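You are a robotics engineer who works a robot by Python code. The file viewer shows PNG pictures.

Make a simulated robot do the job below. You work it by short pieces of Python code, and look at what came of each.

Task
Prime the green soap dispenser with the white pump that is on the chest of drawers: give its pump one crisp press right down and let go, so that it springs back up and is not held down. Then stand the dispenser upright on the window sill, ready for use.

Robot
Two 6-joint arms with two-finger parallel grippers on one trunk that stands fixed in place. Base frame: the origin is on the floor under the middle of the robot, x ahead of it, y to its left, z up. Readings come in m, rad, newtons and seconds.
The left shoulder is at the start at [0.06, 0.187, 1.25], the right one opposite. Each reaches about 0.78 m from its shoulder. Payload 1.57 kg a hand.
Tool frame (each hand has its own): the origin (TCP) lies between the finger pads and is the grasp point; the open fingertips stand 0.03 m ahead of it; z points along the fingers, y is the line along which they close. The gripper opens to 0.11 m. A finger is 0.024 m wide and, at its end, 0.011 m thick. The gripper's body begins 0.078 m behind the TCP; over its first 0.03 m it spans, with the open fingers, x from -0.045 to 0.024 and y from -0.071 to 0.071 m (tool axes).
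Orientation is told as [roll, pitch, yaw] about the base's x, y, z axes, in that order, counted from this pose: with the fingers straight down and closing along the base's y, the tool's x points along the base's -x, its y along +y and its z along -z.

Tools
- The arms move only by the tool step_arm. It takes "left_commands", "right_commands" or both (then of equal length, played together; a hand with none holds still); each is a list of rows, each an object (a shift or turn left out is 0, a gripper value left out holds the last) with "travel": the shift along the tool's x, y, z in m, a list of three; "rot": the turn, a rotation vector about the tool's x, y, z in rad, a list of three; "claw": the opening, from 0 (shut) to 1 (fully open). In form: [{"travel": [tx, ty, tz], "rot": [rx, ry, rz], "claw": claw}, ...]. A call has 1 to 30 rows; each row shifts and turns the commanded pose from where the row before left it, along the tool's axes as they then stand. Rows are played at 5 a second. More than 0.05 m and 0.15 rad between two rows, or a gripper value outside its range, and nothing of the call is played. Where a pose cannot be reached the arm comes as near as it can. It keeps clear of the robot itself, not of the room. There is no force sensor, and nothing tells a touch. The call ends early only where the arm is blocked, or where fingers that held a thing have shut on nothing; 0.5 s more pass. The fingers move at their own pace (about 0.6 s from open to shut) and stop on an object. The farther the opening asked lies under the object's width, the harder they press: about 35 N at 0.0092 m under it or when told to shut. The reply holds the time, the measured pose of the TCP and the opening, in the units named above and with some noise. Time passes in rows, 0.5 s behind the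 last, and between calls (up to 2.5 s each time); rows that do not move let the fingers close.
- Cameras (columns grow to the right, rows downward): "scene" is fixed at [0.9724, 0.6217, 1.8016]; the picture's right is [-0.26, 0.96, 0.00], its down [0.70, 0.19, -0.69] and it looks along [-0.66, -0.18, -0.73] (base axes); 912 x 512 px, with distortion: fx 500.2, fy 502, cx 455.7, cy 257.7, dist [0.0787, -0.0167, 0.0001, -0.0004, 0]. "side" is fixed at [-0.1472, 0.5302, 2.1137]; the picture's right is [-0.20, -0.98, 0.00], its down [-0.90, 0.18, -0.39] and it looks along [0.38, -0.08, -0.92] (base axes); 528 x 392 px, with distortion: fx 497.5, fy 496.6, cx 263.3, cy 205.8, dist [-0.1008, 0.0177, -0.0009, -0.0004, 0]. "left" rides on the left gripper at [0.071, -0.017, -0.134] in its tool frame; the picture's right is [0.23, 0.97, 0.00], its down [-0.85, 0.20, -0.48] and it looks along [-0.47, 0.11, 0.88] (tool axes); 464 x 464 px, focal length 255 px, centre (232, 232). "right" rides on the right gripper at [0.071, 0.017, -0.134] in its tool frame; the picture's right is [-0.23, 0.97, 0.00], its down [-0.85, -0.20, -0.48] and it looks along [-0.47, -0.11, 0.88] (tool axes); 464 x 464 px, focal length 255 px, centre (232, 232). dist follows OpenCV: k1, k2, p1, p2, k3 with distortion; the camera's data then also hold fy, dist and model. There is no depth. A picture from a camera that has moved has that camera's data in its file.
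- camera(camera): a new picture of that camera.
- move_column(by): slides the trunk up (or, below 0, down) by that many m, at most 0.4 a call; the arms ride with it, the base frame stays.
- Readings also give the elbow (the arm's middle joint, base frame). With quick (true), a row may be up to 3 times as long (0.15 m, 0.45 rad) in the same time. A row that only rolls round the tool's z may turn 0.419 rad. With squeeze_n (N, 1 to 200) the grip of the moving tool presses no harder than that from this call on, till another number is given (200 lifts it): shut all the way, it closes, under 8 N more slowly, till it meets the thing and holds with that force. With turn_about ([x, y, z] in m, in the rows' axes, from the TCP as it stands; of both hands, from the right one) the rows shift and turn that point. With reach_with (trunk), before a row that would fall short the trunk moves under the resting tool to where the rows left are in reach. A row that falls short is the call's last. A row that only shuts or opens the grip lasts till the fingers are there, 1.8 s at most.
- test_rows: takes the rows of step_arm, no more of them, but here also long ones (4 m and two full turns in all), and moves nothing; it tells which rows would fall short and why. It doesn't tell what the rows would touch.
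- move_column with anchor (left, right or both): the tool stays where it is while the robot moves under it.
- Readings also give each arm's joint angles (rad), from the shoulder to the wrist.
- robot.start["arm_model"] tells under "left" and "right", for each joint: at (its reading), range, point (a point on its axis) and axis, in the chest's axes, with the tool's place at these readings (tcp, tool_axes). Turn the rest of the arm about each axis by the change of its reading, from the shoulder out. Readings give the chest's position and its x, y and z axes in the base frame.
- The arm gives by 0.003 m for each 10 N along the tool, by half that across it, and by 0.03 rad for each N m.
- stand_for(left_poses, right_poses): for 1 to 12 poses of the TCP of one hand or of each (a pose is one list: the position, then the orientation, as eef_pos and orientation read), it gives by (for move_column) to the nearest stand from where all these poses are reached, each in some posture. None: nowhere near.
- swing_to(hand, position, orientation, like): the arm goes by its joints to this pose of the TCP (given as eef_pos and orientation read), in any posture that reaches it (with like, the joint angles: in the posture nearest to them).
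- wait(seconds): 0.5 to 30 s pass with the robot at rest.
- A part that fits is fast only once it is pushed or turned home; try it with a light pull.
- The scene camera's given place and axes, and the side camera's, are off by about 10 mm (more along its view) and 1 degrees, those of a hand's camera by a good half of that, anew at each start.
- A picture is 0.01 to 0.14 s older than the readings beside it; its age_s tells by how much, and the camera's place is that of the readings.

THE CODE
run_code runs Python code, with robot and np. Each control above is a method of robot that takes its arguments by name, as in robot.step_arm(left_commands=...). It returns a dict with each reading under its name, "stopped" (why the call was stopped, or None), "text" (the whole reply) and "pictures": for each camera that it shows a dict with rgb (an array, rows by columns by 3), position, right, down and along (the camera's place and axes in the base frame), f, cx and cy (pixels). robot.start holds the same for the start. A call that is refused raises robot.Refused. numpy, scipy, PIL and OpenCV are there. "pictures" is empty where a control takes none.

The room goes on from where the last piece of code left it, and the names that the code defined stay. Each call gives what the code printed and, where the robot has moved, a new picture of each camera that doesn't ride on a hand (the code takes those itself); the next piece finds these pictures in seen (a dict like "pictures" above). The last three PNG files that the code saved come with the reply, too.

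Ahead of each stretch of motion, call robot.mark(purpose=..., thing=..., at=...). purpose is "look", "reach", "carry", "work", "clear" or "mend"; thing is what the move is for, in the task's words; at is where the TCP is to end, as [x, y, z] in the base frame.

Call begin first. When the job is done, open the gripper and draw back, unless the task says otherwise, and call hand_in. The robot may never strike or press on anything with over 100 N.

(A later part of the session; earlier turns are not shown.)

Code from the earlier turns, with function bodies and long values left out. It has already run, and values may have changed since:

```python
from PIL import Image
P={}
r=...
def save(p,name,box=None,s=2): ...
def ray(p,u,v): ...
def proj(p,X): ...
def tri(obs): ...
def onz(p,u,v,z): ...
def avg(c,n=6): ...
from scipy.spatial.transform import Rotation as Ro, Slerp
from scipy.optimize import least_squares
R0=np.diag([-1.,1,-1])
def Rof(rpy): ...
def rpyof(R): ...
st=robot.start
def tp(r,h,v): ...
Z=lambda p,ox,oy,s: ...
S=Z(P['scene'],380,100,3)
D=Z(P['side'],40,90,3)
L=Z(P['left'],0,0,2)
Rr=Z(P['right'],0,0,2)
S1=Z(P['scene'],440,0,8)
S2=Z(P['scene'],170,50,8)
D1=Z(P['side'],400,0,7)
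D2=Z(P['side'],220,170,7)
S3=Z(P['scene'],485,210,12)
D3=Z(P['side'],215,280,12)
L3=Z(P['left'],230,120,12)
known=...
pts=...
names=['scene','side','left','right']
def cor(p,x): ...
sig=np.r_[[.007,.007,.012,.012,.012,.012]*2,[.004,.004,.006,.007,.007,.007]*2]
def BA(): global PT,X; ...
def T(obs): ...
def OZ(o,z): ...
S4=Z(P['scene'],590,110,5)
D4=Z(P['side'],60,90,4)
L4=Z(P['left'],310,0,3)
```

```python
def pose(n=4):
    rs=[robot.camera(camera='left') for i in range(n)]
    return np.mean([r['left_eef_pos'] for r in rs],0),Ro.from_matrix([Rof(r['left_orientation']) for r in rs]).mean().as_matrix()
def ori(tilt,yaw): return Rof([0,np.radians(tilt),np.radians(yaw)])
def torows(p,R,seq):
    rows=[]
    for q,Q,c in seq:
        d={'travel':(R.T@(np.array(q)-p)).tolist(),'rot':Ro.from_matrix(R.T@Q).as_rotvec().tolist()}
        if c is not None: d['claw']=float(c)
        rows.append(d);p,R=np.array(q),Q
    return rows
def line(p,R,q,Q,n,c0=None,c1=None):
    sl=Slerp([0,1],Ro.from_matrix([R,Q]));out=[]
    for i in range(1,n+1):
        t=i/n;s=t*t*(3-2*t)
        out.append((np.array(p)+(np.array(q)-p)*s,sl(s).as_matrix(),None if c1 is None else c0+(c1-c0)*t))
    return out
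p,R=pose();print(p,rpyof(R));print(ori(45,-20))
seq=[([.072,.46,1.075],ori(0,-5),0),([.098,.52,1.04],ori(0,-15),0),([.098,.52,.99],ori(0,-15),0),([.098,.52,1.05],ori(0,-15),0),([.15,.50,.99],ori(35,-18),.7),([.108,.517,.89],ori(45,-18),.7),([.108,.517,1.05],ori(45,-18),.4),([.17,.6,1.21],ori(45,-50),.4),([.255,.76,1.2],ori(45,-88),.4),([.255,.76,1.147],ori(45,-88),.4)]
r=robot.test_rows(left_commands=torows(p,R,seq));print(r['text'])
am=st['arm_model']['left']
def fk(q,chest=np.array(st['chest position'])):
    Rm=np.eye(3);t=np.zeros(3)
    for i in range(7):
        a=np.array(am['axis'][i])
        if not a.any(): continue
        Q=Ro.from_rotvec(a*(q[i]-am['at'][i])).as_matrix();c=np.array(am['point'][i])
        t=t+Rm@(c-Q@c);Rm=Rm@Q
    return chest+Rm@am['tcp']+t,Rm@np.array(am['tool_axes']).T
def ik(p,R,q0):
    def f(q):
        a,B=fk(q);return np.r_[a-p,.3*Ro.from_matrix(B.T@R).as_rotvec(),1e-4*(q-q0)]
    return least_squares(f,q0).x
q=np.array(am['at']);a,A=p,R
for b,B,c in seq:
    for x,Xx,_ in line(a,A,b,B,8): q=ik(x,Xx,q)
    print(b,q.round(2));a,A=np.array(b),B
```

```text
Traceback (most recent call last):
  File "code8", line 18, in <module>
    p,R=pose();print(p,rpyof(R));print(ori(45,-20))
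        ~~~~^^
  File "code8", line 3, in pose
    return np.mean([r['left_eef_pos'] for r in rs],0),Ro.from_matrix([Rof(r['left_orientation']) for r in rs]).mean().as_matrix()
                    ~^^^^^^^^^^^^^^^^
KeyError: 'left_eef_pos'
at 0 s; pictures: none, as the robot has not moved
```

```python
last=st
def pose(): return np.array(last['left_eef_pos']),Rof(last['left_orientation'])
p,R=pose();print(p,rpyof(R));print(ori(45,-20))
seq=[([.072,.46,1.075],ori(0,-5),0),([.098,.52,1.04],ori(0,-15),0),([.098,.52,.99],ori(0,-15),0),([.098,.52,1.05],ori(0,-15),0),([.15,.50,.99],ori(35,-18),.7),([.108,.517,.89],ori(45,-18),.7),([.108,.517,1.05],ori(45,-18),.4),([.17,.6,1.21],ori(45,-50),.4),([.255,.76,1.2],ori(45,-88),.4),([.255,.76,1.147],ori(45,-88),.4)]
r=robot.test_rows(left_commands=torows(p,R,seq));print(r['text'])
am=st['arm_model']['left']
def fk(q,chest=np.array(st['chest position'])):
    Rm=np.eye(3);t=np.zeros(3)
    for i in range(7):
        a=np.array(am['axis'][i])
        if not a.any(): continue
        Q=Ro.from_rotvec(a*(q[i]-am['at'][i])).as_matrix();c=np.array(am['point'][i])
        t=t+Rm@(c-Q@c);Rm=Rm@Q
    return chest+Rm@am['tcp']+t,Rm@np.array(am['tool_axes']).T
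def ik(p,R,q0):
    def f(q):
        a,B=fk(q);return np.r_[a-p,.3*Ro.from_matrix(B.T@R).as_rotvec(),1e-4*(q-q0)]
    return least_squares(f,q0).x
q=np.array(am['at']);a,A=p,R
for b,B,c in seq:
    for x,Xx,_ in line(a,A,b,B,8): q=ik(x,Xx,q)
    print(b,q.round(2));a,A=np.array(b),B
```

```text
[0.0656 0.4459 1.3576] [-0.001  0.    -0.002]
[[-0.6645  0.342  -0.6645]
 [ 0.2418  0.9397  0.2418]
 [ 0.7071 -0.     -0.7071]]
every row is in reach
[0.072, 0.46, 1.075] [ 1.52  0.29  0.    2.3   0.    0.55 -1.61]
[0.098, 0.52, 1.04] [ 1.45  0.53  0.    2.05  0.    0.56 -1.72]
[0.098, 0.52, 0.99] [ 1.45  0.68  0.    2.06  0.    0.4  -1.72]
[0.098, 0.52, 1.05] [ 1.45  0.51  0.    2.05  0.    0.59 -1.72]
[0.15, 0.5, 0.99] [ 0.88  0.84  0.    1.96 -0.85  0.79 -0.45]
[0.108, 0.517, 0.89] [ 0.92  1.26  0.    1.75 -1.11  0.84 -0.17]
[0.108, 0.517, 1.05] [ 0.92  0.74  0.    1.99 -0.93  0.99 -0.47]
[0.17, 0.6, 1.21] [ 0.9   0.37  0.    1.83 -0.96  1.01 -1.21]
[0.255, 0.76, 1.2] [ 1.1   0.69  0.    1.32 -0.74  0.53 -2.11]
[0.255, 0.76, 1.147] [ 1.1   0.77  0.    1.4  -0.96  0.43 -1.85]
at 0 s; pictures: scene, side
```

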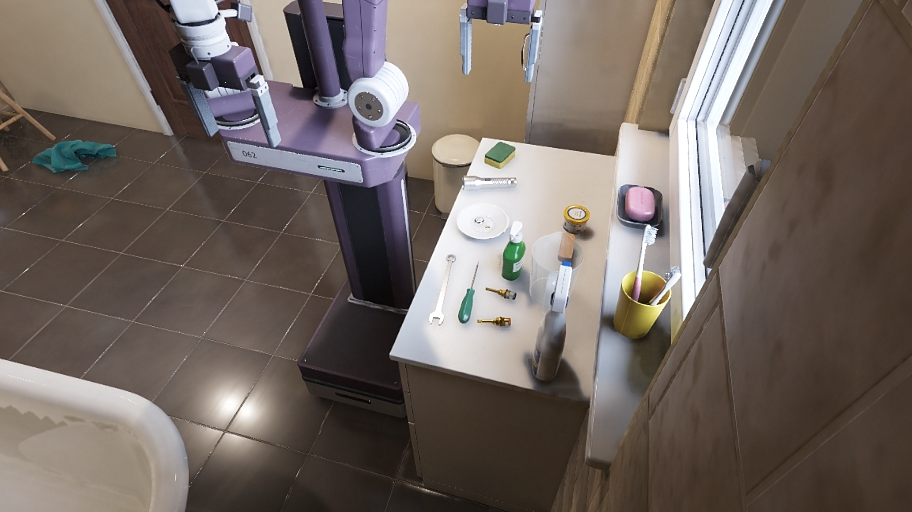

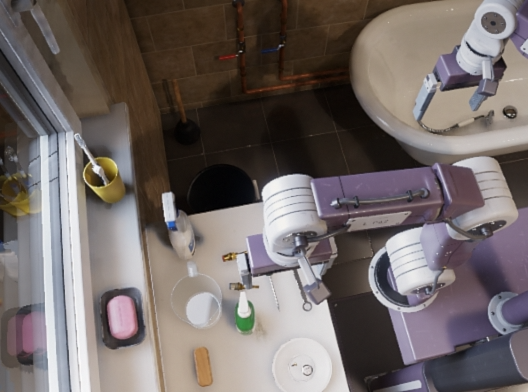

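```python
def play(seq,**kw):
    global last,cmd
    last=robot.step_arm(left_commands=torows(*cmd,seq),**kw);cmd=(np.array(seq[-1][0]),seq[-1][1])
    print({k:last[k] for k in ['stopped','time','left_eef_pos','left_orientation','left_finger_gap','left_joint angles','chest position']});print('cmd',cmd[0],rpyof(cmd[1]))
    return last
cmd=pose()
robot.mark(purpose='reach',thing='white pump of the green soap dispenser',at=[.098,.52,1.05])
play(line(*cmd,[.076,.465,1.08],ori(0,-6),11,1,0))
st1=last
H1=avg('left');H1['name']='left'
save(H1,'a.png');u,v=proj(cor(H1,X),[.098,.52,.96])[0];print(u,v)
save(H1,'b.png',(int(u)-50,int(v)-55,int(u)+50,int(v)+55),9)
```

```text
{'stopped': None, 'time': 3.1, 'left_eef_pos': [0.0753, 0.4646, 1.0775], 'left_orientation': [0.0, 0.0, -0.102], 'left_finger_gap': 0.0003, 'left_joint angles': [1.513, 0.279, 0.0, 2.283, -0.002, 0.579, -1.614], 'chest position': [-0.001, 0.002, 1.2489]}
cmd [0.076 0.465 1.08 ] [ 0.      0.     -0.1047]
276.34347321706286 198.7594602998559
at 3 s; pictures: scene, side, a.png, b.png
```

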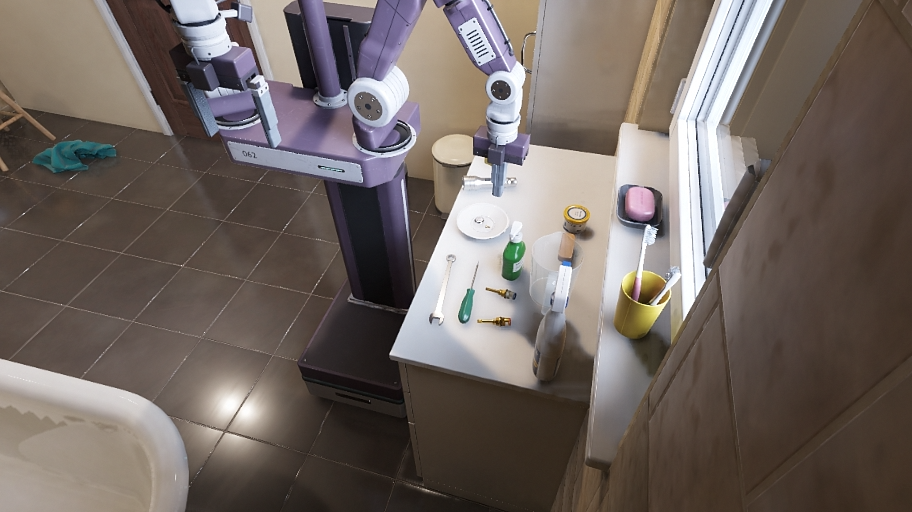

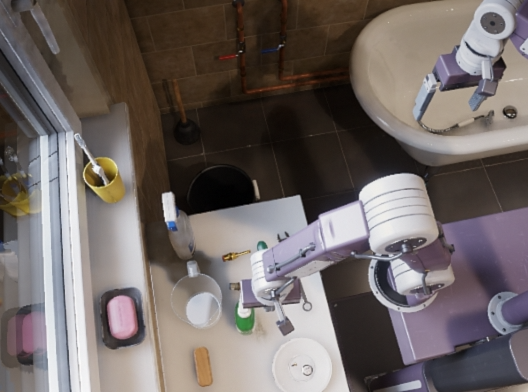

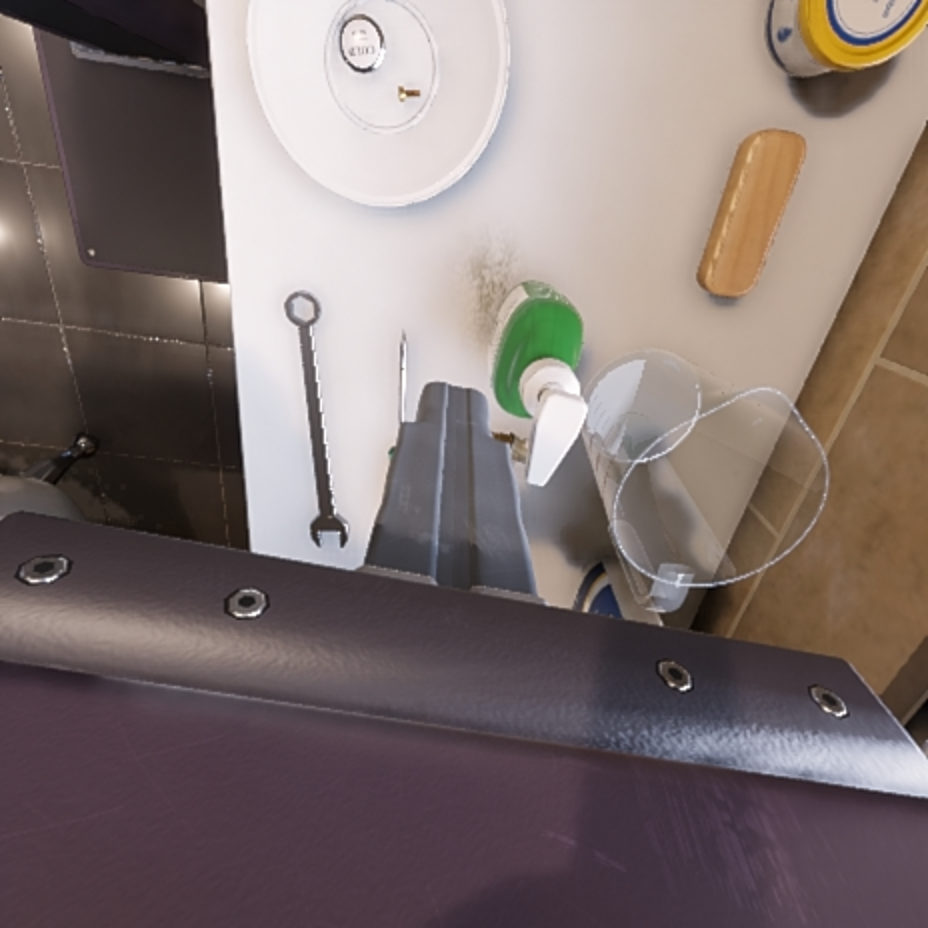

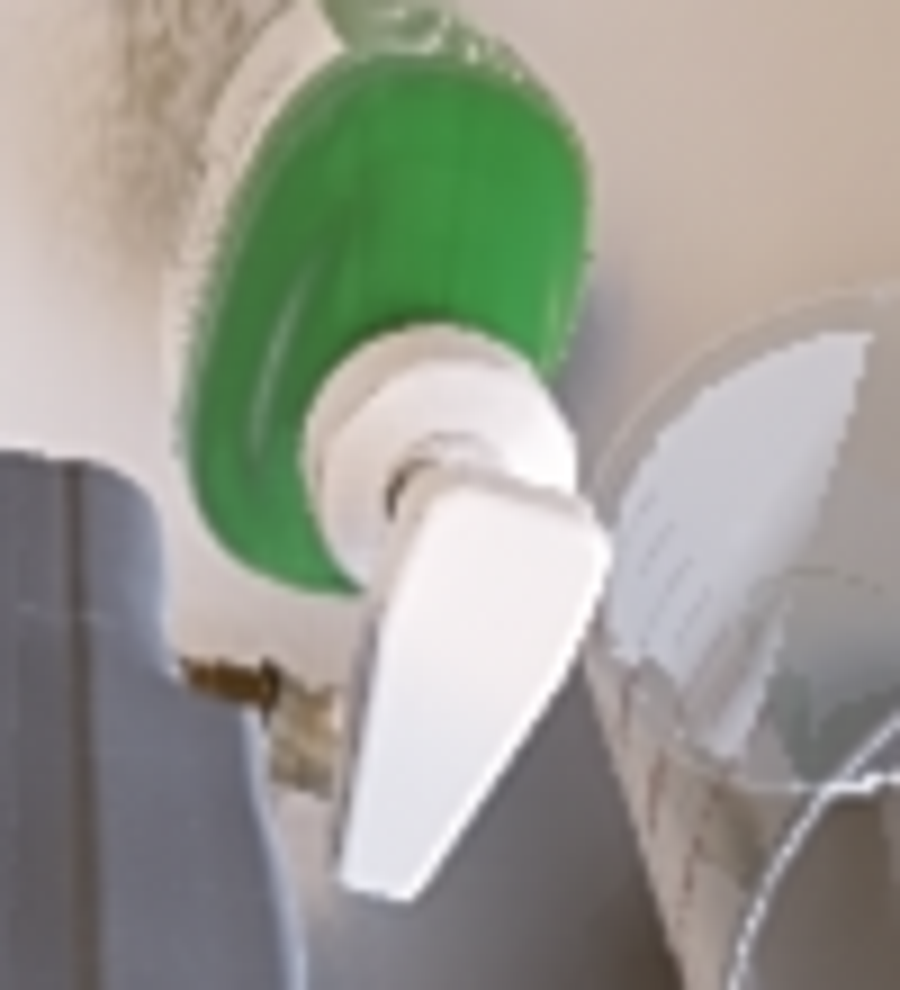

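```python
def campose(p): return p['position'],np.c_[p['right'],p['down'],p['along']]
for p,r in [(P['left'],st),(H1,st1)]:
    Rm=Rof(r['left_orientation']);print(p['position'],Rm.T@(p['position']-r['left_eef_pos']),(Rm.T@campose(p)[1]).T.ravel())
print([robot.camera(camera='left')['pictures']['left']['position'] for i in range(4)])
SC1=avg('scene');SC1['name']='scene'
save(SC1,'a.png',(475,170,545,290),9)
im=np.clip((H1['rgb'][165:255,245:305]-140)*2.2,0,255).astype(np.uint8);Image.fromarray(im).resize((720,1080),Image.BICUBIC).save('b.png')
im=np.clip((SC1['rgb'][215:250,500:532]-150)*2.4,0,255).astype(np.uint8);Image.fromarray(im).resize((32*24,35*24),Image.BICUBIC).save('c.png')
```

```text
[-0.006   0.4299  1.4902] [ 0.0716 -0.0163 -0.1326] [ 0.2278  0.9736 -0.0001 -0.8565  0.2004 -0.4757 -0.4632  0.1084  0.8796]
[0.0029 0.4567 1.2129] [ 0.0712 -0.0152 -0.1354] [ 0.2278  0.9738  0.0015 -0.8554  0.2009 -0.4773 -0.4652  0.1074  0.8787]
[array([0.0029, 0.4567, 1.2129]), array([0.0029, 0.4567, 1.2129]), array([0.0029, 0.4567, 1.2129]), array([0.0029, 0.4567, 1.2129])]
at 3 s; pictures: a.png, b.png, c.png
```

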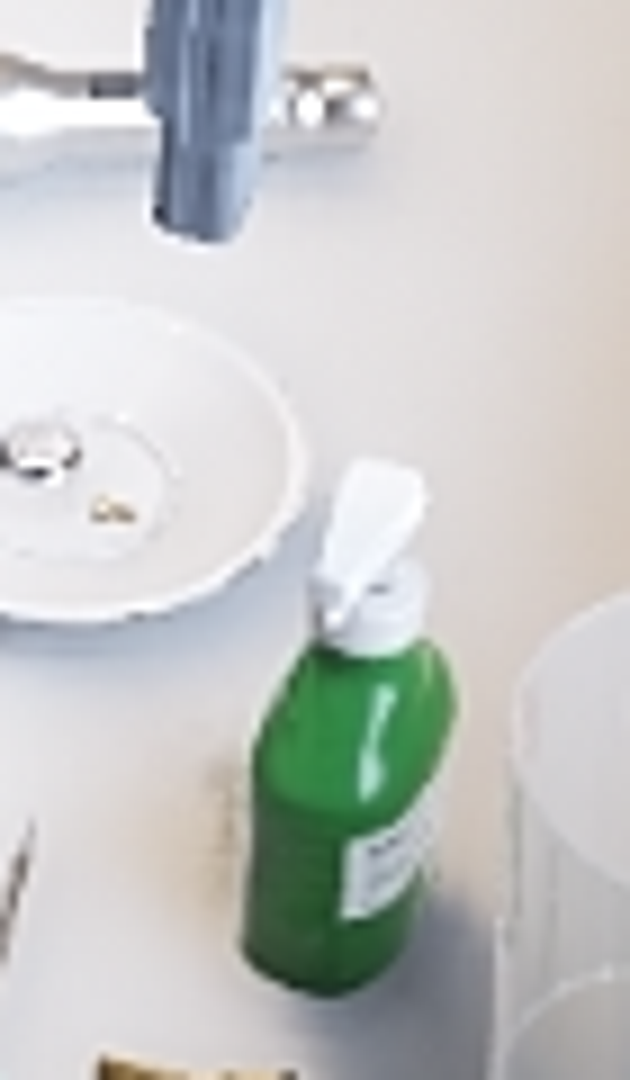

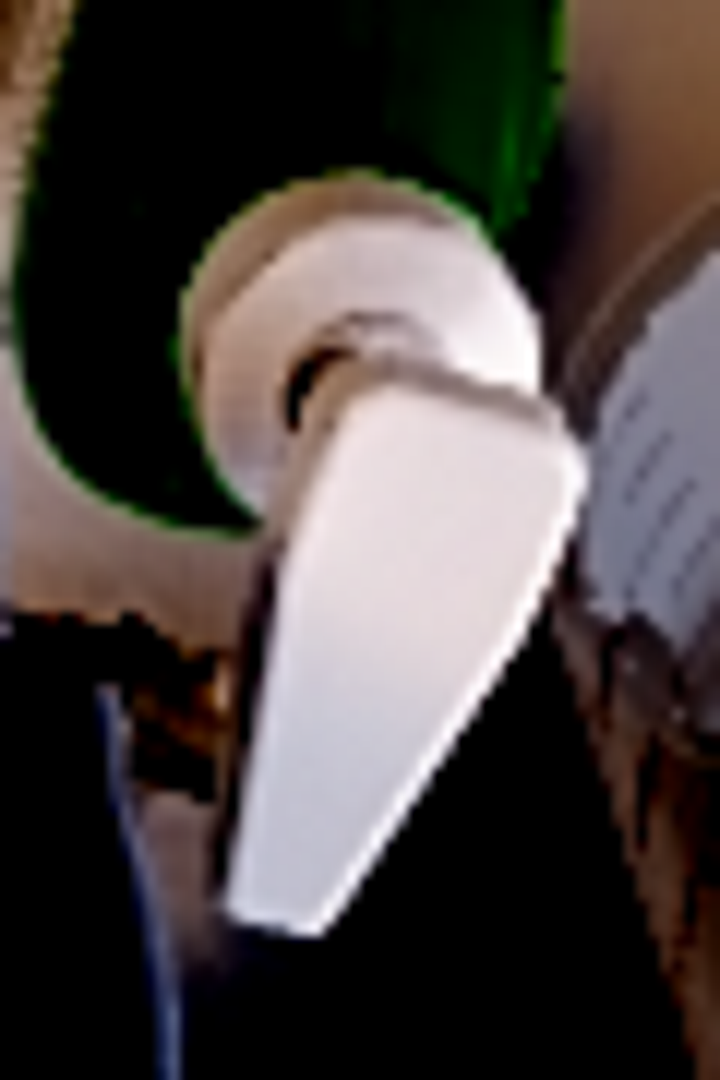

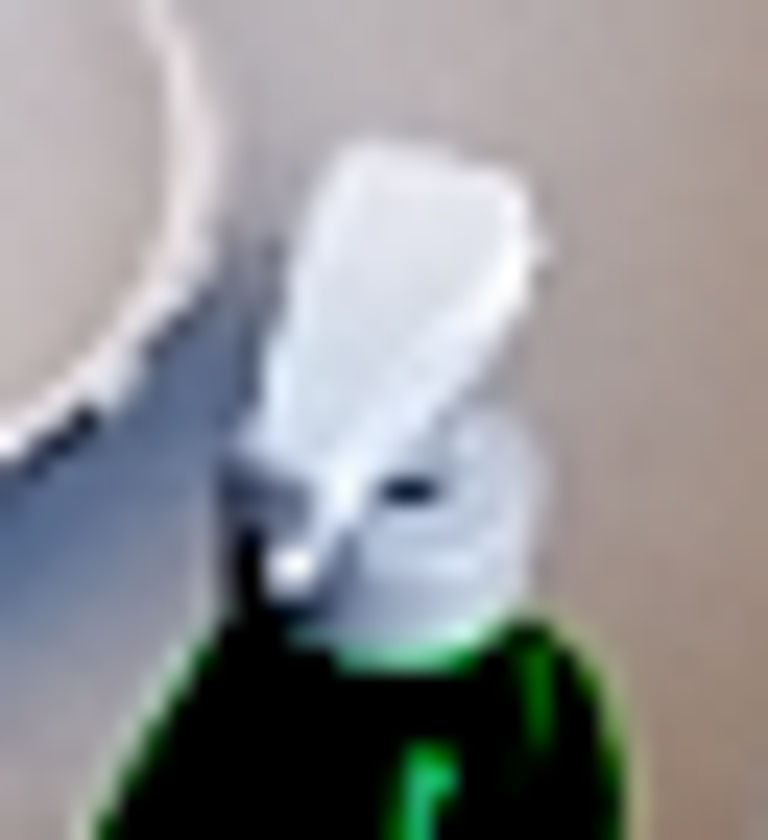

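```python
H=Z(H1,0,0,2);Hz=Z(H1,245,165,12);S5=Z(SC1,475,170,9);S6=Z(SC1,500,215,24)
Mc=np.array([[.2278,.9737,0],[-.8557,.2002,-.4772],[-.4646,.1087,.8788]]).T
def tcpcam(p):
    c,M=campose(p);Rm=Ro.from_matrix(M@Mc.T).as_matrix();return c-Rm@[.0712,-.0167,-.134],Rm
a,A=tcpcam(H1);print(a,rpyof(A))
known+=[(a+A@[.012,0,.03],H(460,387)),(a+A@[-.012,0,.03],S5(190,238))]
for k,o in {'ring':H(302,309),'sdtip':H(403,331),'platering':H(362,43),'screw':H(409,94),'spanner':H(329,530),'brush':H(752,213),'nozzle':Hz(275,932),'headback':Hz(478,412)}.items(): pts[k].append(o)
pts['nozzle'][0]=S6(310,470);pts['headback'][0]=S6(435,155)
pts['collartop']=[Hz(370,385),S6(395,460)]
BA()
def zat(o,xy):
    c,d=ray(cor(o[0],X),o[1],o[2]);t=(np.array(xy)-c[:2])@d[:2]/(d[:2]@d[:2]);return c+t*d
hb=PT['headback'];print('head back bottom',zat(Hz(450,368),hb[:2]))
ct=PT['collartop']
print('collar rim',[OZ(o,ct[2])[:2] for o in [Hz(200,390),Hz(370,218),Hz(541,370),Hz(260,515),Hz(250,280)]])
print('head outline',[OZ(o,hb[2])[:2] for o in [Hz(370,395),Hz(588,450),Hz(290,570),Hz(545,610),Hz(228,915),Hz(322,935)]])
print('jug',[OZ(o,.958)[:2] for o in [H(612,520),H(625,478),H(660,440),H(640,570),H(705,586),H(828,480),H(790,550)]])
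Hb=Z(H1,226,143,9)
print('body',[OZ(o,.9)[:2] for o in [Hb(420,55),Hb(320,75),Hb(235,215),Hb(188,420),Hb(230,555),Hb(330,595),Hb(565,360),Hb(590,190),Hb(530,85)]])
```

```text
[0.0755 0.4659 1.0789] [-0.0015 -0.0006 -0.102 ]
[[-0.001   0.0036  0.0023 -0.006  -0.0093  0.0013]
 [ 0.003  -0.0133  0.0002  0.0069  0.0047  0.    ]
 [ 0.0032  0.0032  0.0056 -0.0003  0.0074 -0.0016]
 [ 0.002   0.0016 -0.0025 -0.0003  0.0027  0.0005]]
known res [ 0.  -0.3  0.1 -0.5 -0.2  0.  -0.1  0.1  0.5 -0.4 -0.5  0.9  0.2  0.1
 -0.   1.  -0.4 -0.6  0.7  0.3 -0.  -0.9  0.5  0.2 -0.3  5.7  0.1 -0.9
 -0.8  0.7  0.1 -0.9  0.3  0.5 -0.7 -0.6  0.6  1.8 -0.  -1.4  0.7  0.4]
ring [0.1009 0.3542 0.8262] [0.0013 0.0011 0.0029] [0.0003, 0.0011, 0.0008, 0.0001]
sdtip [0.1041 0.4301 0.8382] [0.0012 0.001  0.0028] [0.0001, 0.0017, 0.0011, 0.0007]
platering [-0.0572  0.3929  0.8321] [0.0013 0.0012 0.0037] [0.0002, 0.0002, 0.0002, 0.0006]
screw [-0.0371  0.422   0.8313] [0.0013 0.0011 0.0037] [0.0005, 0.0014, 0.0007, 0.0006]
valve_red [0.2704 0.5487 0.8373] [0.0016 0.0014 0.0028] [0.0008, 0.0009, 0.0012]
valve_tip [0.2812 0.4723 0.8256] [0.0015 0.0015 0.0028] [0.0004, 0.0005, 0.0006]
valve2 [0.1898 0.546  0.8353] [0.002  0.0013 0.0032] [0.0, 0.0018, 0.0018]
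valve2tip [0.1777 0.4691 0.8248] [0.0015 0.0013 0.0029] [0.0004, 0.0002, 0.0002]
corner [0.4195 0.3018 0.8194] [0.0016 0.0015 0.0027] [0.0002, 0.0003, 0.0003]
spanner [0.2978 0.3752 0.8258] [0.0014 0.0012 0.0022] [0.0004, 0.0009, 0.0006, 0.0004]
nozzle [0.1352 0.5152 0.9858] [0.0011 0.0009 0.0018] [0.0012, 0.0008, 0.0006, 0.0006]
headback [0.0871 0.5213 0.9857] [0.0011 0.0009 0.002 ] [0.0011, 0.0006, 0.0002, 0.0004]
tin [-0.1096  0.6536  0.8747] [0.002  0.0018 0.0037] [0.0002, 0.0002]
brush [-0.0019  0.6449  0.8489] [0.0015 0.0015 0.003 ] [0.0008, 0.0026, 0.0014, 0.0017]
cup [0.4001 0.7669 1.1808] [0.0021 0.0017 0.0025] [0.0002, 0.0002]
collartop [0.0974 0.5202 0.953 ] [0.0011 0.001  0.0021] [0.0002, 0.0002]
head back bottom [0.0873 0.521  0.9757]
collar rim [array([0.0999, 0.5053]), array([0.0825, 0.5169]), array([0.0941, 0.5349]), array([0.111 , 0.5129]), array([0.0894, 0.5077])]
head outline [array([0.0869, 0.5127]), array([0.0891, 0.5306]), array([0.1022, 0.5096]), array([0.103 , 0.5306]), array([0.1343, 0.5107]), array([0.1352, 0.5191])]
jug [array([0.1689, 0.5716]), array([0.1398, 0.5712]), array([0.114 , 0.5835]), array([0.2038, 0.5995]), array([0.2113, 0.6451]), array([0.126 , 0.6868]), array([0.1765, 0.687 ])]
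body [array([0.0581, 0.5161]), array([0.0623, 0.5037]), array([0.0818, 0.4957]), array([0.1111, 0.494 ]), array([0.1304, 0.5033]), array([0.1347, 0.5188]), array([0.0956, 0.5446]), array([0.0723, 0.5423]), array([0.0599, 0.5312])]
at 3 s; pictures: none, as the robot has not moved
```

```python
cmd=(np.array([.0755,.4655,1.0787]),Rof([-.0005,0,-.103]))
robot.mark(purpose='reach',thing='white pump of the green soap dispenser',at=[.0975,.52,1.04])
play(line(*cmd,[.0975,.52,1.04],ori(0,-12),5))
st2=last
H2=avg('left');H2['name']='left';SC2=avg('scene');SC2['name']='scene'
a,A=tcpcam(H2);print(a,rpyof(A))
from PIL import ImageDraw
def over(p,name,W,box,s):
    im=Image.fromarray(np.asarray(p['rgb']).astype(np.uint8)).crop(box);im=im.resize((im.width*s,im.height*s),Image.BICUBIC);d=ImageDraw.Draw(im)
    for u,v in proj(cor(p,X),np.array(W)):
        x,y=(u+.5-box[0])*s,(v+.5-box[1])*s;d.ellipse([x-3,y-3,x+3,y+3],fill='red')
    im.save(name)
W=[PT['nozzle'],PT['headback'],PT['ring'],PT['sdtip'],a+A@[.012,0,.03],a+A@[-.012,0,.03]]
over(H2,'a.png',W,(70,80,350,300),4);over(SC2,'b.png',W,(475,170,545,290),9)
```

```text
{'stopped': None, 'time': 4.6, 'left_eef_pos': [0.0972, 0.5191, 1.0426], 'left_orientation': [-0.002, 0.004, -0.208], 'left_finger_gap': 0.0003, 'left_joint angles': [1.456, 0.515, 0.0, 2.068, -0.003, 0.557, -1.66], 'chest position': [-0.0009, 0.0013, 1.2504]}
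cmd [0.0975 0.52   1.04  ] [ 0.      0.     -0.2094]
[0.0976 0.5192 1.0422] [-0.0004  0.0017 -0.2076]
at 5 s; pictures: scene, side, a.png, b.png
```

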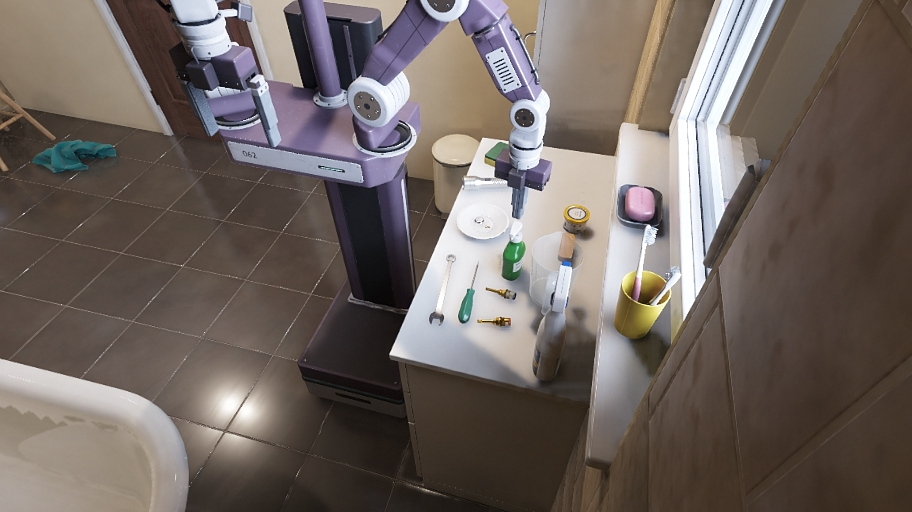

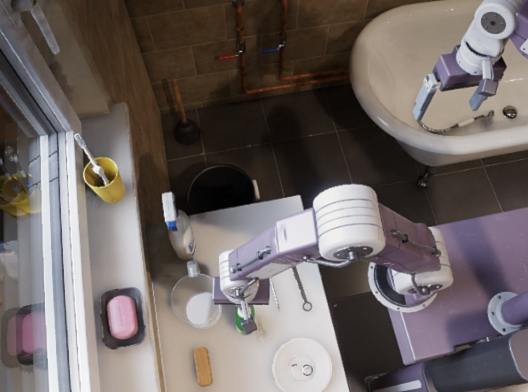

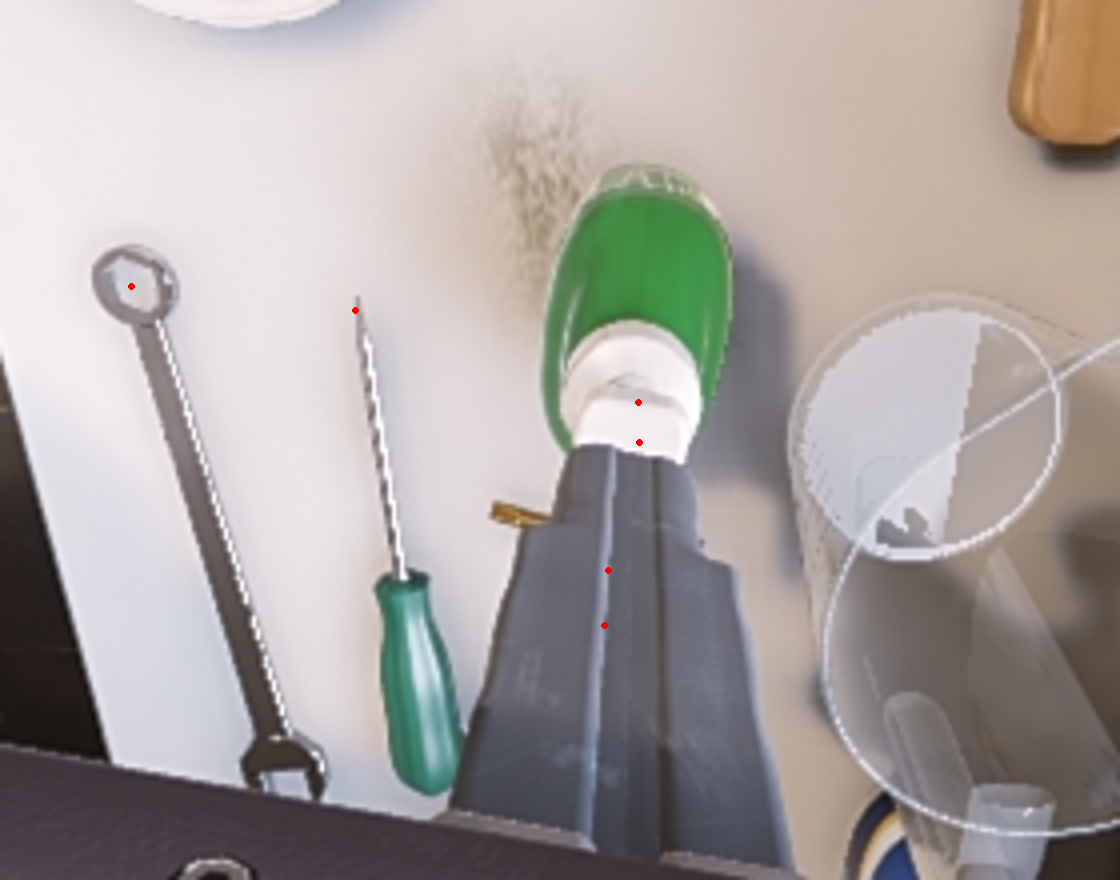

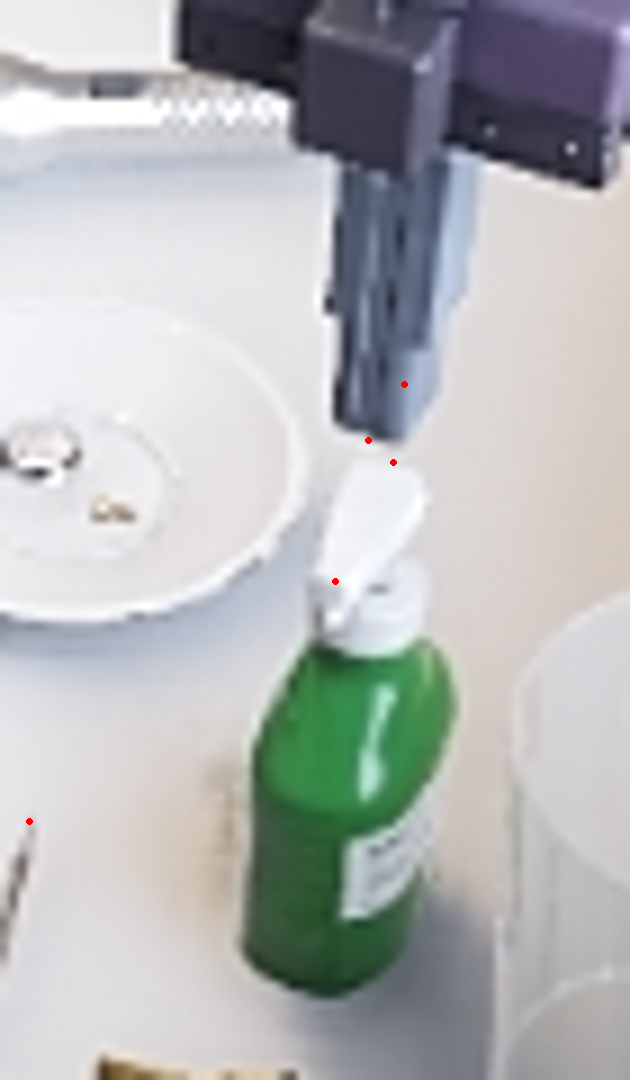

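```python
cmd=(np.array([.0975,.5196,1.0415]),cmd[1])
robot.mark(purpose='work',thing='white pump of the green soap dispenser',at=[.0975,.52,.986])
Q=ori(0,-12)
r=play([([.0975,.52,z],Q,0) for z in [1.021,.999,.987,.986,1.022,1.045]])
if r['left_eef_pos'][2]<1.03:
    print(r['text']);cmd=pose();play([([.0975,.52,z],Q,0) for z in [1.025,1.045]])
print(last['text'])
H3=avg('left');H3['name']='left';SC3=avg('scene');SC3['name']='scene'
over(H3,'a.png',W[:4],(70,80,350,300),4);over(SC3,'b.png',W[:4],(475,190,545,310),9)
```

```text
{'stopped': 'stopped in row 4 (left hand): the arm was blocked; the commanded pose is now the measured one', 'time': 6.6, 'left_eef_pos': [0.0957, 0.5204, 1.0097], 'left_orientation': [0.007, 0.002, -0.211], 'left_finger_gap': 0.0004, 'left_joint angles': [1.461, 0.609, 0.0, 2.073, -0.002, 0.452, -1.669], 'chest position': [-0.0012, 0.0008, 1.2504]}
cmd [0.0975 0.52   1.045 ] [ 0.      0.     -0.2094]
time: 6.6
left_eef_pos: [0.0957, 0.5204, 1.0097]
left_orientation: [0.007, 0.002, -0.211]
left_finger_gap: 0.0004
left_joint angles: [1.461, 0.609, 0.0, 2.073, -0.002, 0.452, -1.669]
left_elbow: [0.0808, 0.3751, 1.4674]
right_eef_pos: [0.3399, 0.0533, 1.3231]
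right_orientation: [-0.002, -0.001, -0.001]
right_finger_gap: 0.1101
right_joint angles: [-0.709, 0.316, 0.0, 1.164, 0.0, 1.662, 0.709]
right_elbow: [0.155, -0.1084, 1.5094]
left joints allow a turn about the tool's z of: [1.222, -4.712]
trunk travel left (down, up): [-0.778, 0.212]
chest position: [-0.0012, 0.0008, 1.2504]
chest axes: [[1.0, 0.0, 0.0002], [0.0, 1.0, -0.0013], [-0.0002, 0.0013, 1.0]]
stopped in row 4 (left hand): the arm was blocked; the commanded pose is now the measured one
{'stopped': None, 'time': 7.9, 'left_eef_pos': [0.0977, 0.5198, 1.0456], 'left_orientation': [-0.006, -0.005, -0.21], 'left_finger_gap': 0.0003, 'left_joint angles': [1.457, 0.51, 0.0, 2.054, 0.005, 0.581, -1.67], 'chest position': [-0.0009, 0.0012, 1.2504]}
cmd [0.0975 0.52   1.045 ] [ 0.      0.     -0.2094]
time: 7.9
left_eef_pos: [0.0977, 0.5198, 1.0456]
left_orientation: [-0.006, -0.005, -0.21]
left_finger_gap: 0.0003
left_joint angles: [1.457, 0.51, 0.0, 2.054, 0.005, 0.581, -1.67]
left_elbow: [0.0772, 0.3543, 1.4835]
right_eef_pos: [0.3402, 0.0533, 1.3232]
right_orientation: [-0.002, -0.001, -0.001]
right_finger_gap: 0.1101
right_joint angles: [-0.707, 0.316, 0.0, 1.164, 0.0, 1.662, 0.707]
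right_elbow: [0.155, -0.1084, 1.5094]
left joints allow a turn about the tool's z of: [1.222, -4.538]
trunk travel left (down, up): [-0.778, 0.212]
chest position: [-0.0009, 0.0012, 1.2504]
chest axes: [[1.0, 0.0, 0.0], [0.0, 1.0, -0.0016], [0.0, 0.0016, 1.0]]
at 8 s; pictures: scene, side, a.png, b.png
```

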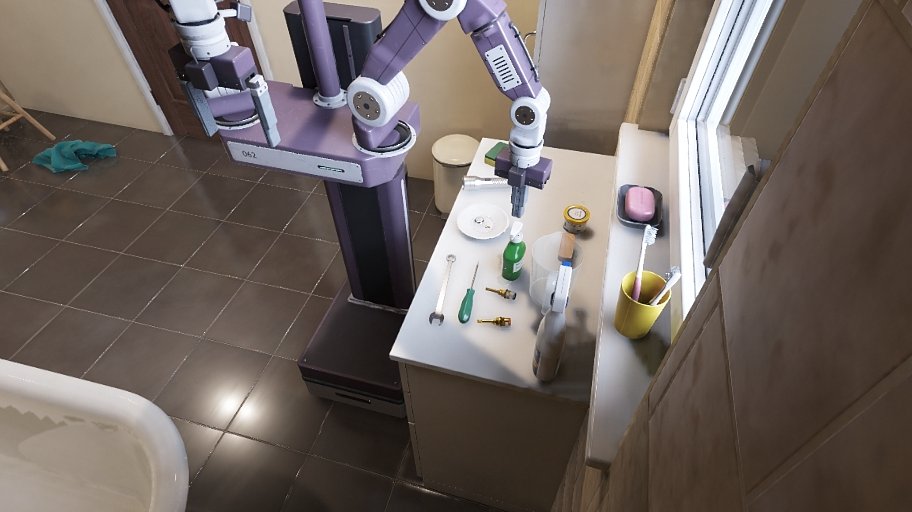

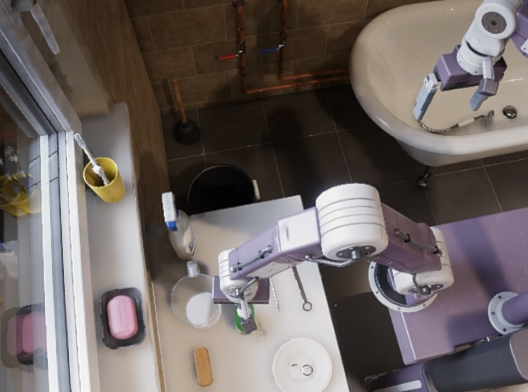

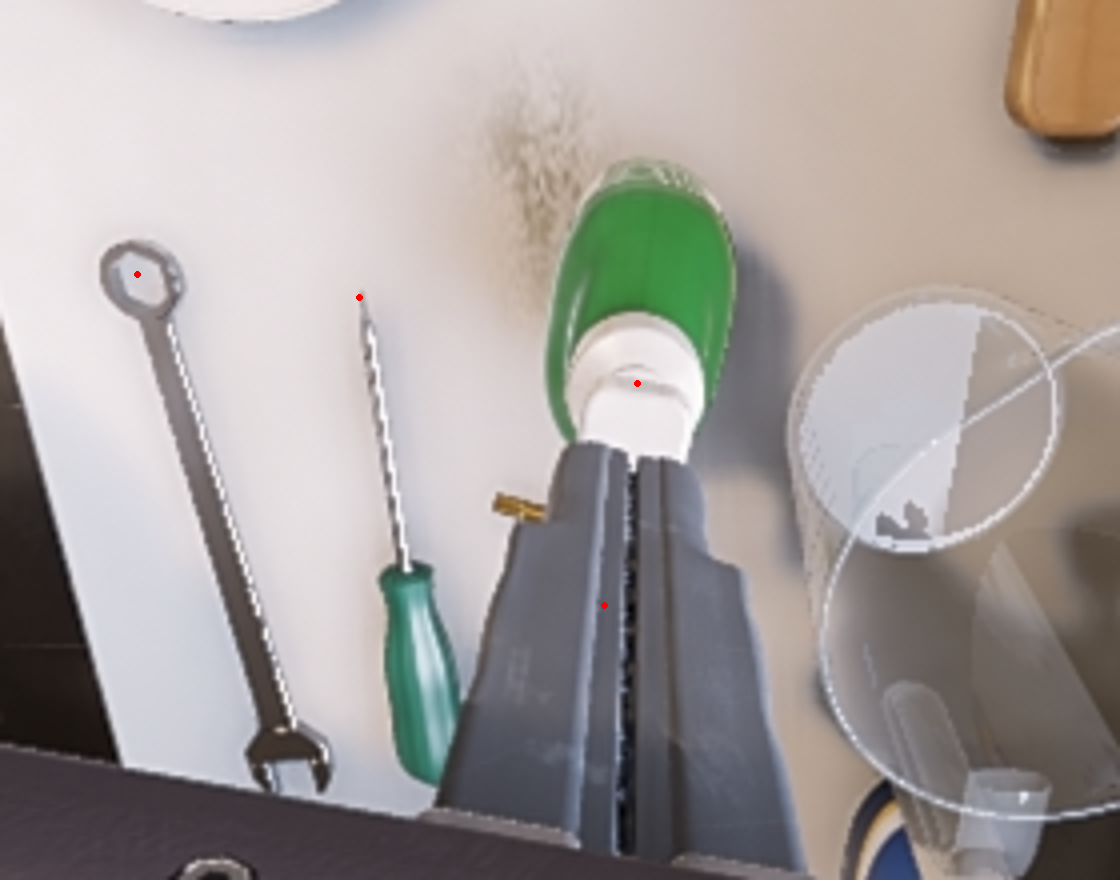

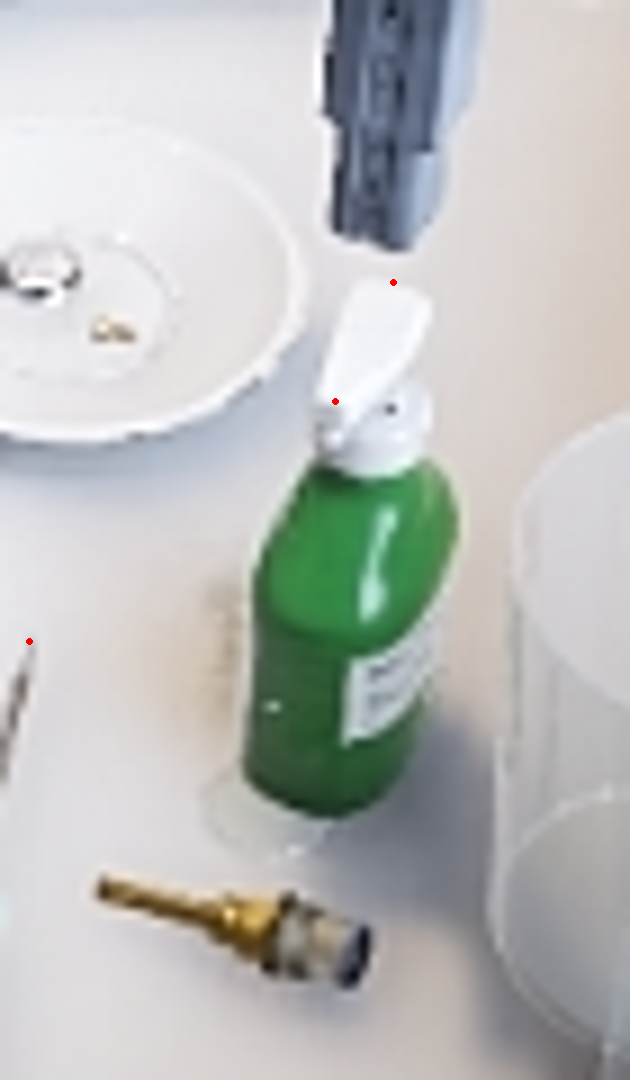

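```python
Hh=Z(H2,70,80,4)
rim=[H(612,520),H(625,478),H(660,440),H(640,570),H(705,586),H(828,480),H(790,550),L(549,400),L(600,437),L(657,385),L(640,422),D(394,625),D(470,550),D(545,630),D(420,570),D(420,685),S(453,455),S(610,465),S(480,497),Hh(823,650),Hh(860,530),Hh(960,443),Hh(900,795),Hh(1030,835)]
def f(x):
    r=[]
    for o in rim:
        c,d=ray(cor(o[0],X),o[1],o[2]);w=c+d*(x[2]-c[2])/d[2];r.append(np.linalg.norm(w[:2]-x[:2])-x[3])
    return r
s=least_squares(f,[.14,.62,.96,.058]);J=s.x;print(J,s.fun)
# gripper body size from scene view
a,A=tcpcam(H2);S7=Z(SC2,475,170,9)
for o in [S7(178,62),S7(605,190)]:
    c,d=ray(cor(o[0],X),o[1],o[2]);c=A.T@(c-a);d=A.T@d;print('body corner',c+d*(-.078-c[2])/d[2])
S8=Z(SC3,475,190,9)
print('base front',OZ(S8(320,813),.821),'shoulder',zat(S8(325,640),[.134,.516]),'label',zat(S8(348,662),[.122,.536]),zat(S8(343,742),[.122,.536]))
def box(x,y,z): return np.array(np.meshgrid(np.linspace(*x,9),np.linspace(*y,9),np.linspace(*z,15))).reshape(3,-1).T
def grip(g): return np.vstack([box((-.024,.024),(-.058,.058),(-.125,-.078)),box((-.014,.014),(g/2,g/2+.016),(-.1,0)),box((-.012,.012),(g/2,g/2+.011),(0,.03))])
def jugclear(p,R,g):
    w=p+grip(g)@R.T;rad=J[3]-(J[2]-np.minimum(w[:,2],J[2]))*.08
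    return np.min(np.hypot(np.maximum(np.linalg.norm(w[:,:2]-J[:2],axis=1)-rad,0),np.maximum(w[:,2]-J[2],0)))
for tilt in [40,45,50,55,60]:
  for yaw in [-7,-12,-17,-22]:
    Rm=ori(tilt,yaw);p=np.array([.097,.5205,.878])-Rm[:,2]*.013
    print(tilt,yaw,round(jugclear(p,Rm,.07),4),'nozzle',Rm.T@(np.array([.135,.516,.972])-p))
save(SC3,'a.png',(470,200,610,340),7)
```

```text
[0.1466 0.6242 0.967  0.059 ] [-0.     -0.0008 -0.001  -0.0006  0.0001  0.0009  0.0007 -0.0002 -0.0009
 -0.0018  0.0017 -0.0003 -0.0002  0.001  -0.0002  0.0016  0.0015 -0.0015
  0.0014 -0.0005  0.0006 -0.0006 -0.001   0.0003]
body corner [-0.0215 -0.0552 -0.078 ]
body corner [-0.0205  0.0541 -0.078 ]
base front [0.1313 0.5224 0.821 ] shoulder [0.1336 0.5189 0.8947] label [0.1233 0.5247 0.8767] [0.1231 0.5258 0.8435]
40 -7 0.0 nozzle [ 0.0311  0.0002 -0.0836]
40 -12 0.0 nozzle [ 0.0312  0.0035 -0.0835]
40 -17 0.0016 nozzle [ 0.0316  0.0068 -0.0832]
40 -22 0.007 nozzle [ 0.0321  0.0101 -0.0827]
45 -7 0.0 nozzle [ 0.0394  0.0002 -0.0805]
45 -12 0.0 nozzle [ 0.0395  0.0035 -0.0804]
45 -17 0.005 nozzle [ 0.0398  0.0068 -0.0801]
45 -22 0.0096 nozzle [ 0.0404  0.0101 -0.0796]
50 -7 0.0 nozzle [ 0.0474  0.0002 -0.0767]
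50 -12 0.0023 nozzle [ 0.0475  0.0035 -0.0766]
50 -17 0.0081 nozzle [ 0.0478  0.0068 -0.0763]
50 -22 0.0098 nozzle [ 0.0483  0.0101 -0.0757]
55 -7 0.0 nozzle [ 0.0551  0.0002 -0.0723]
55 -12 0.0059 nozzle [ 0.0551  0.0035 -0.0721]
55 -17 0.0084 nozzle [ 0.0554  0.0068 -0.0718]
55 -22 0.0101 nozzle [ 0.0558  0.0101 -0.0712]
60 -7 0.0021 nozzle [ 0.0623  0.0002 -0.0671]
60 -12 0.0063 nozzle [ 0.0624  0.0035 -0.067 ]
60 -17 0.0088 nozzle [ 0.0626  0.0068 -0.0666]
60 -22 0.0102 nozzle [ 0.0629  0.0101 -0.066 ]
at 8 s; pictures: a.png
```

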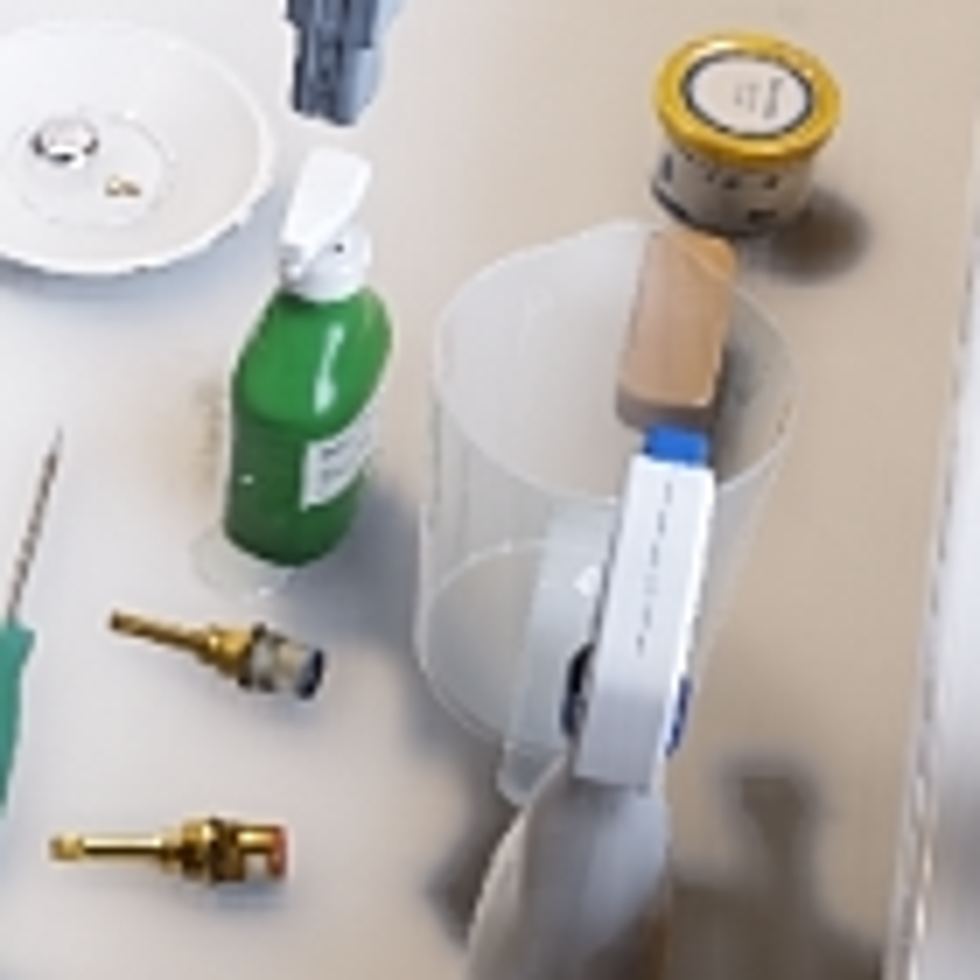

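```python
from scipy.interpolate import CubicSpline,PchipInterpolator
Rg=ori(50,-21);B0=np.array([.0968,.5208,.821]);pg=np.array([.0968,.5208,.875])-Rg[:,2]*.012
def curve(ts,ws,n,ease=.5):
    f=PchipInterpolator(ts,np.array(ws,float));out=[]
    for i in range(1,n+1):
        t=i/n;s=(1-ease)*t+ease*t*t*(3-2*t);w=f(s);out.append((w[:3],ori(w[3],w[4]),float(np.clip(w[5],0,1))))
    return out
Rb=Ro.from_euler('z',-7,degrees=True).as_matrix();th=np.linspace(0,2*np.pi,40)
bot=np.vstack([np.c_[np.interp(z,[.075,.1,.12,.135],[.038,.03,.016,.015])*np.cos(th),np.interp(z,[.075,.1,.12,.135],[.025,.022,.016,.015])*np.sin(th),0*th+z] for z in np.linspace(0,.135,20)]+[box((-.011,.012),(-.011,.011),(.153,.166))[::5],box((0,.039),(-.006,.006),(.15,.166))[::5]])@Rb.T+B0
from scipy.spatial import cKDTree
kt=cKDTree(bot)
pre=pg-Rg[:,2]*.055
seq=curve([0,.4,.75,1],[[*cmd[0],0,-12,0],[.152,.492,1.025,24,-18,.64],[*(pg-Rg[:,2]*.085+[0,-.003,.015]),44,-21,.64],[*pre,50,-21,.64]],10)
for p,Rm,c in seq+line(pre,Rg,pg,Rg,4,.64,.64): print(p,round(c,2),'jug %.3f bottle %.3f'%(jugclear(p,Rm,c*.11),kt.query(p+grip(c*.11)@Rm.T)[0].min()))
rows=torows(*cmd,seq);print([round(np.linalg.norm(r['rot']),3) for r in rows]);print(robot.test_rows(left_commands=rows)['text'])
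```

```text
[0.1092 0.5133 1.0443] 0.15 jug 0.060 bottle 0.031
[0.1239 0.5049 1.0415] 0.35 jug 0.054 bottle 0.027
[0.1387 0.4969 1.0356] 0.54 jug 0.048 bottle 0.024
[0.1504 0.4922 1.0269] 0.64 jug 0.041 bottle 0.023
[0.158  0.4916 1.0098] 0.64 jug 0.031 bottle 0.016
[0.1638 0.4913 0.9799] 0.64 jug 0.022 bottle 0.020
[0.1662 0.4912 0.9537] 0.64 jug 0.023 bottle 0.033
[0.1621 0.4935 0.9373] 0.64 jug 0.021 bottle 0.024
[0.1531 0.4983 0.9255] 0.64 jug 0.017 bottle 0.017
[0.1447 0.5024 0.9181] 0.64 jug 0.015 bottle 0.013
[0.1386 0.5048 0.9125] 0.64 jug 0.013 bottle 0.011
[0.125  0.51   0.9004] 0.64 jug 0.010 bottle 0.009
[0.1115 0.5151 0.8882] 0.64 jug 0.009 bottle 0.009
[0.1054 0.5175 0.8827] 0.64 jug 0.009 bottle 0.009
[np.float64(0.071), np.float64(0.097), np.float64(0.114), np.float64(0.125), np.float64(0.136), np.float64(0.138), np.float64(0.099), np.float64(0.057), np.float64(0.036), np.float64(0.016)]
every row is in reach
at 8 s; pictures: scene, side
```

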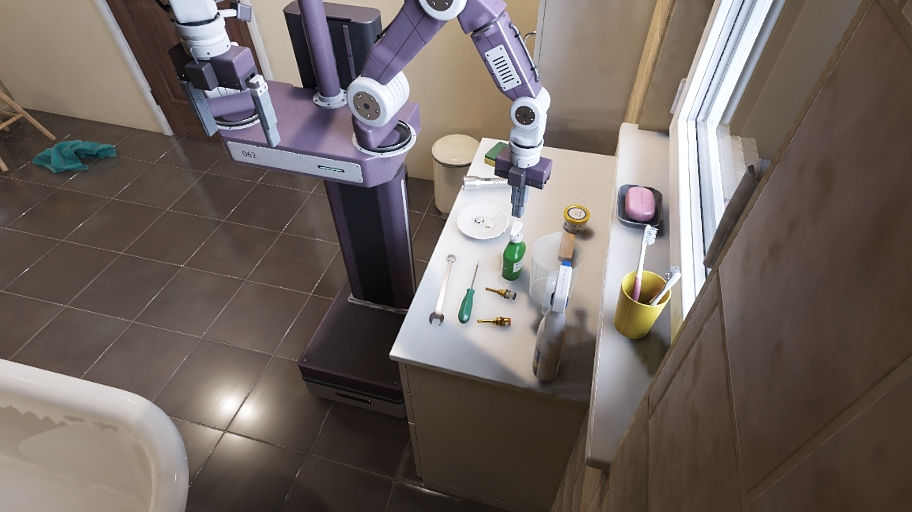

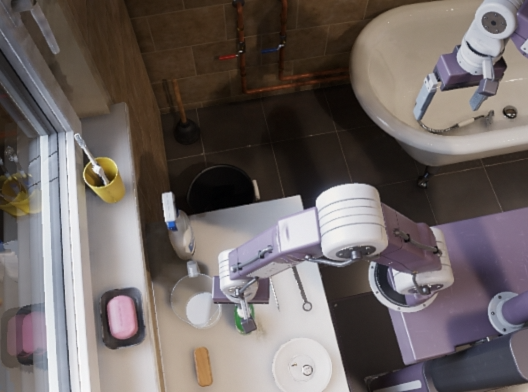

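```python
seq=curve([0,.4,.75,1],[[*cmd[0],0,-12,0],[.156,.492,1.027,24,-18,.64],[*(pg-Rg[:,2]*.085+[0,-.003,.015]),44,-21,.64],[*pre,50,-21,.64]],12)
robot.mark(purpose='reach',thing='green soap dispenser',at=pg.tolist())
play(seq)
H4=avg('left');H4['name']='left';SC4=avg('scene');SC4['name']='scene'
a,A=tcpcam(H4);print(a,rpyof(A))
Wj=[[J[0]+J[3]*np.cos(t),J[1]+J[3]*np.sin(t),J[2]] for t in np.linspace(2.5,5,8)]
over(H4,'a.png',W[:4]+Wj+[B0+[0,0,.054]],(0,0,464,464),2);save(SC4,'b.png',(450,150,620,340),5)
```

```text
{'stopped': None, 'time': 10.7, 'left_eef_pos': [0.1459, 0.5021, 0.9198], 'left_orientation': [-0.015, 0.87, -0.377], 'left_finger_gap': 0.0704, 'left_joint angles': [0.764, 1.213, 0.0, 1.744, -0.998, 0.96, -0.215], 'chest position': [0.0009, 0.0027, 1.2484]}
cmd [0.1447 0.5024 0.9181] [ 0.      0.8727 -0.3665]
[0.1453 0.5016 0.9194] [-0.0157  0.8676 -0.3781]
at 11 s; pictures: scene, side, a.png, b.png
```

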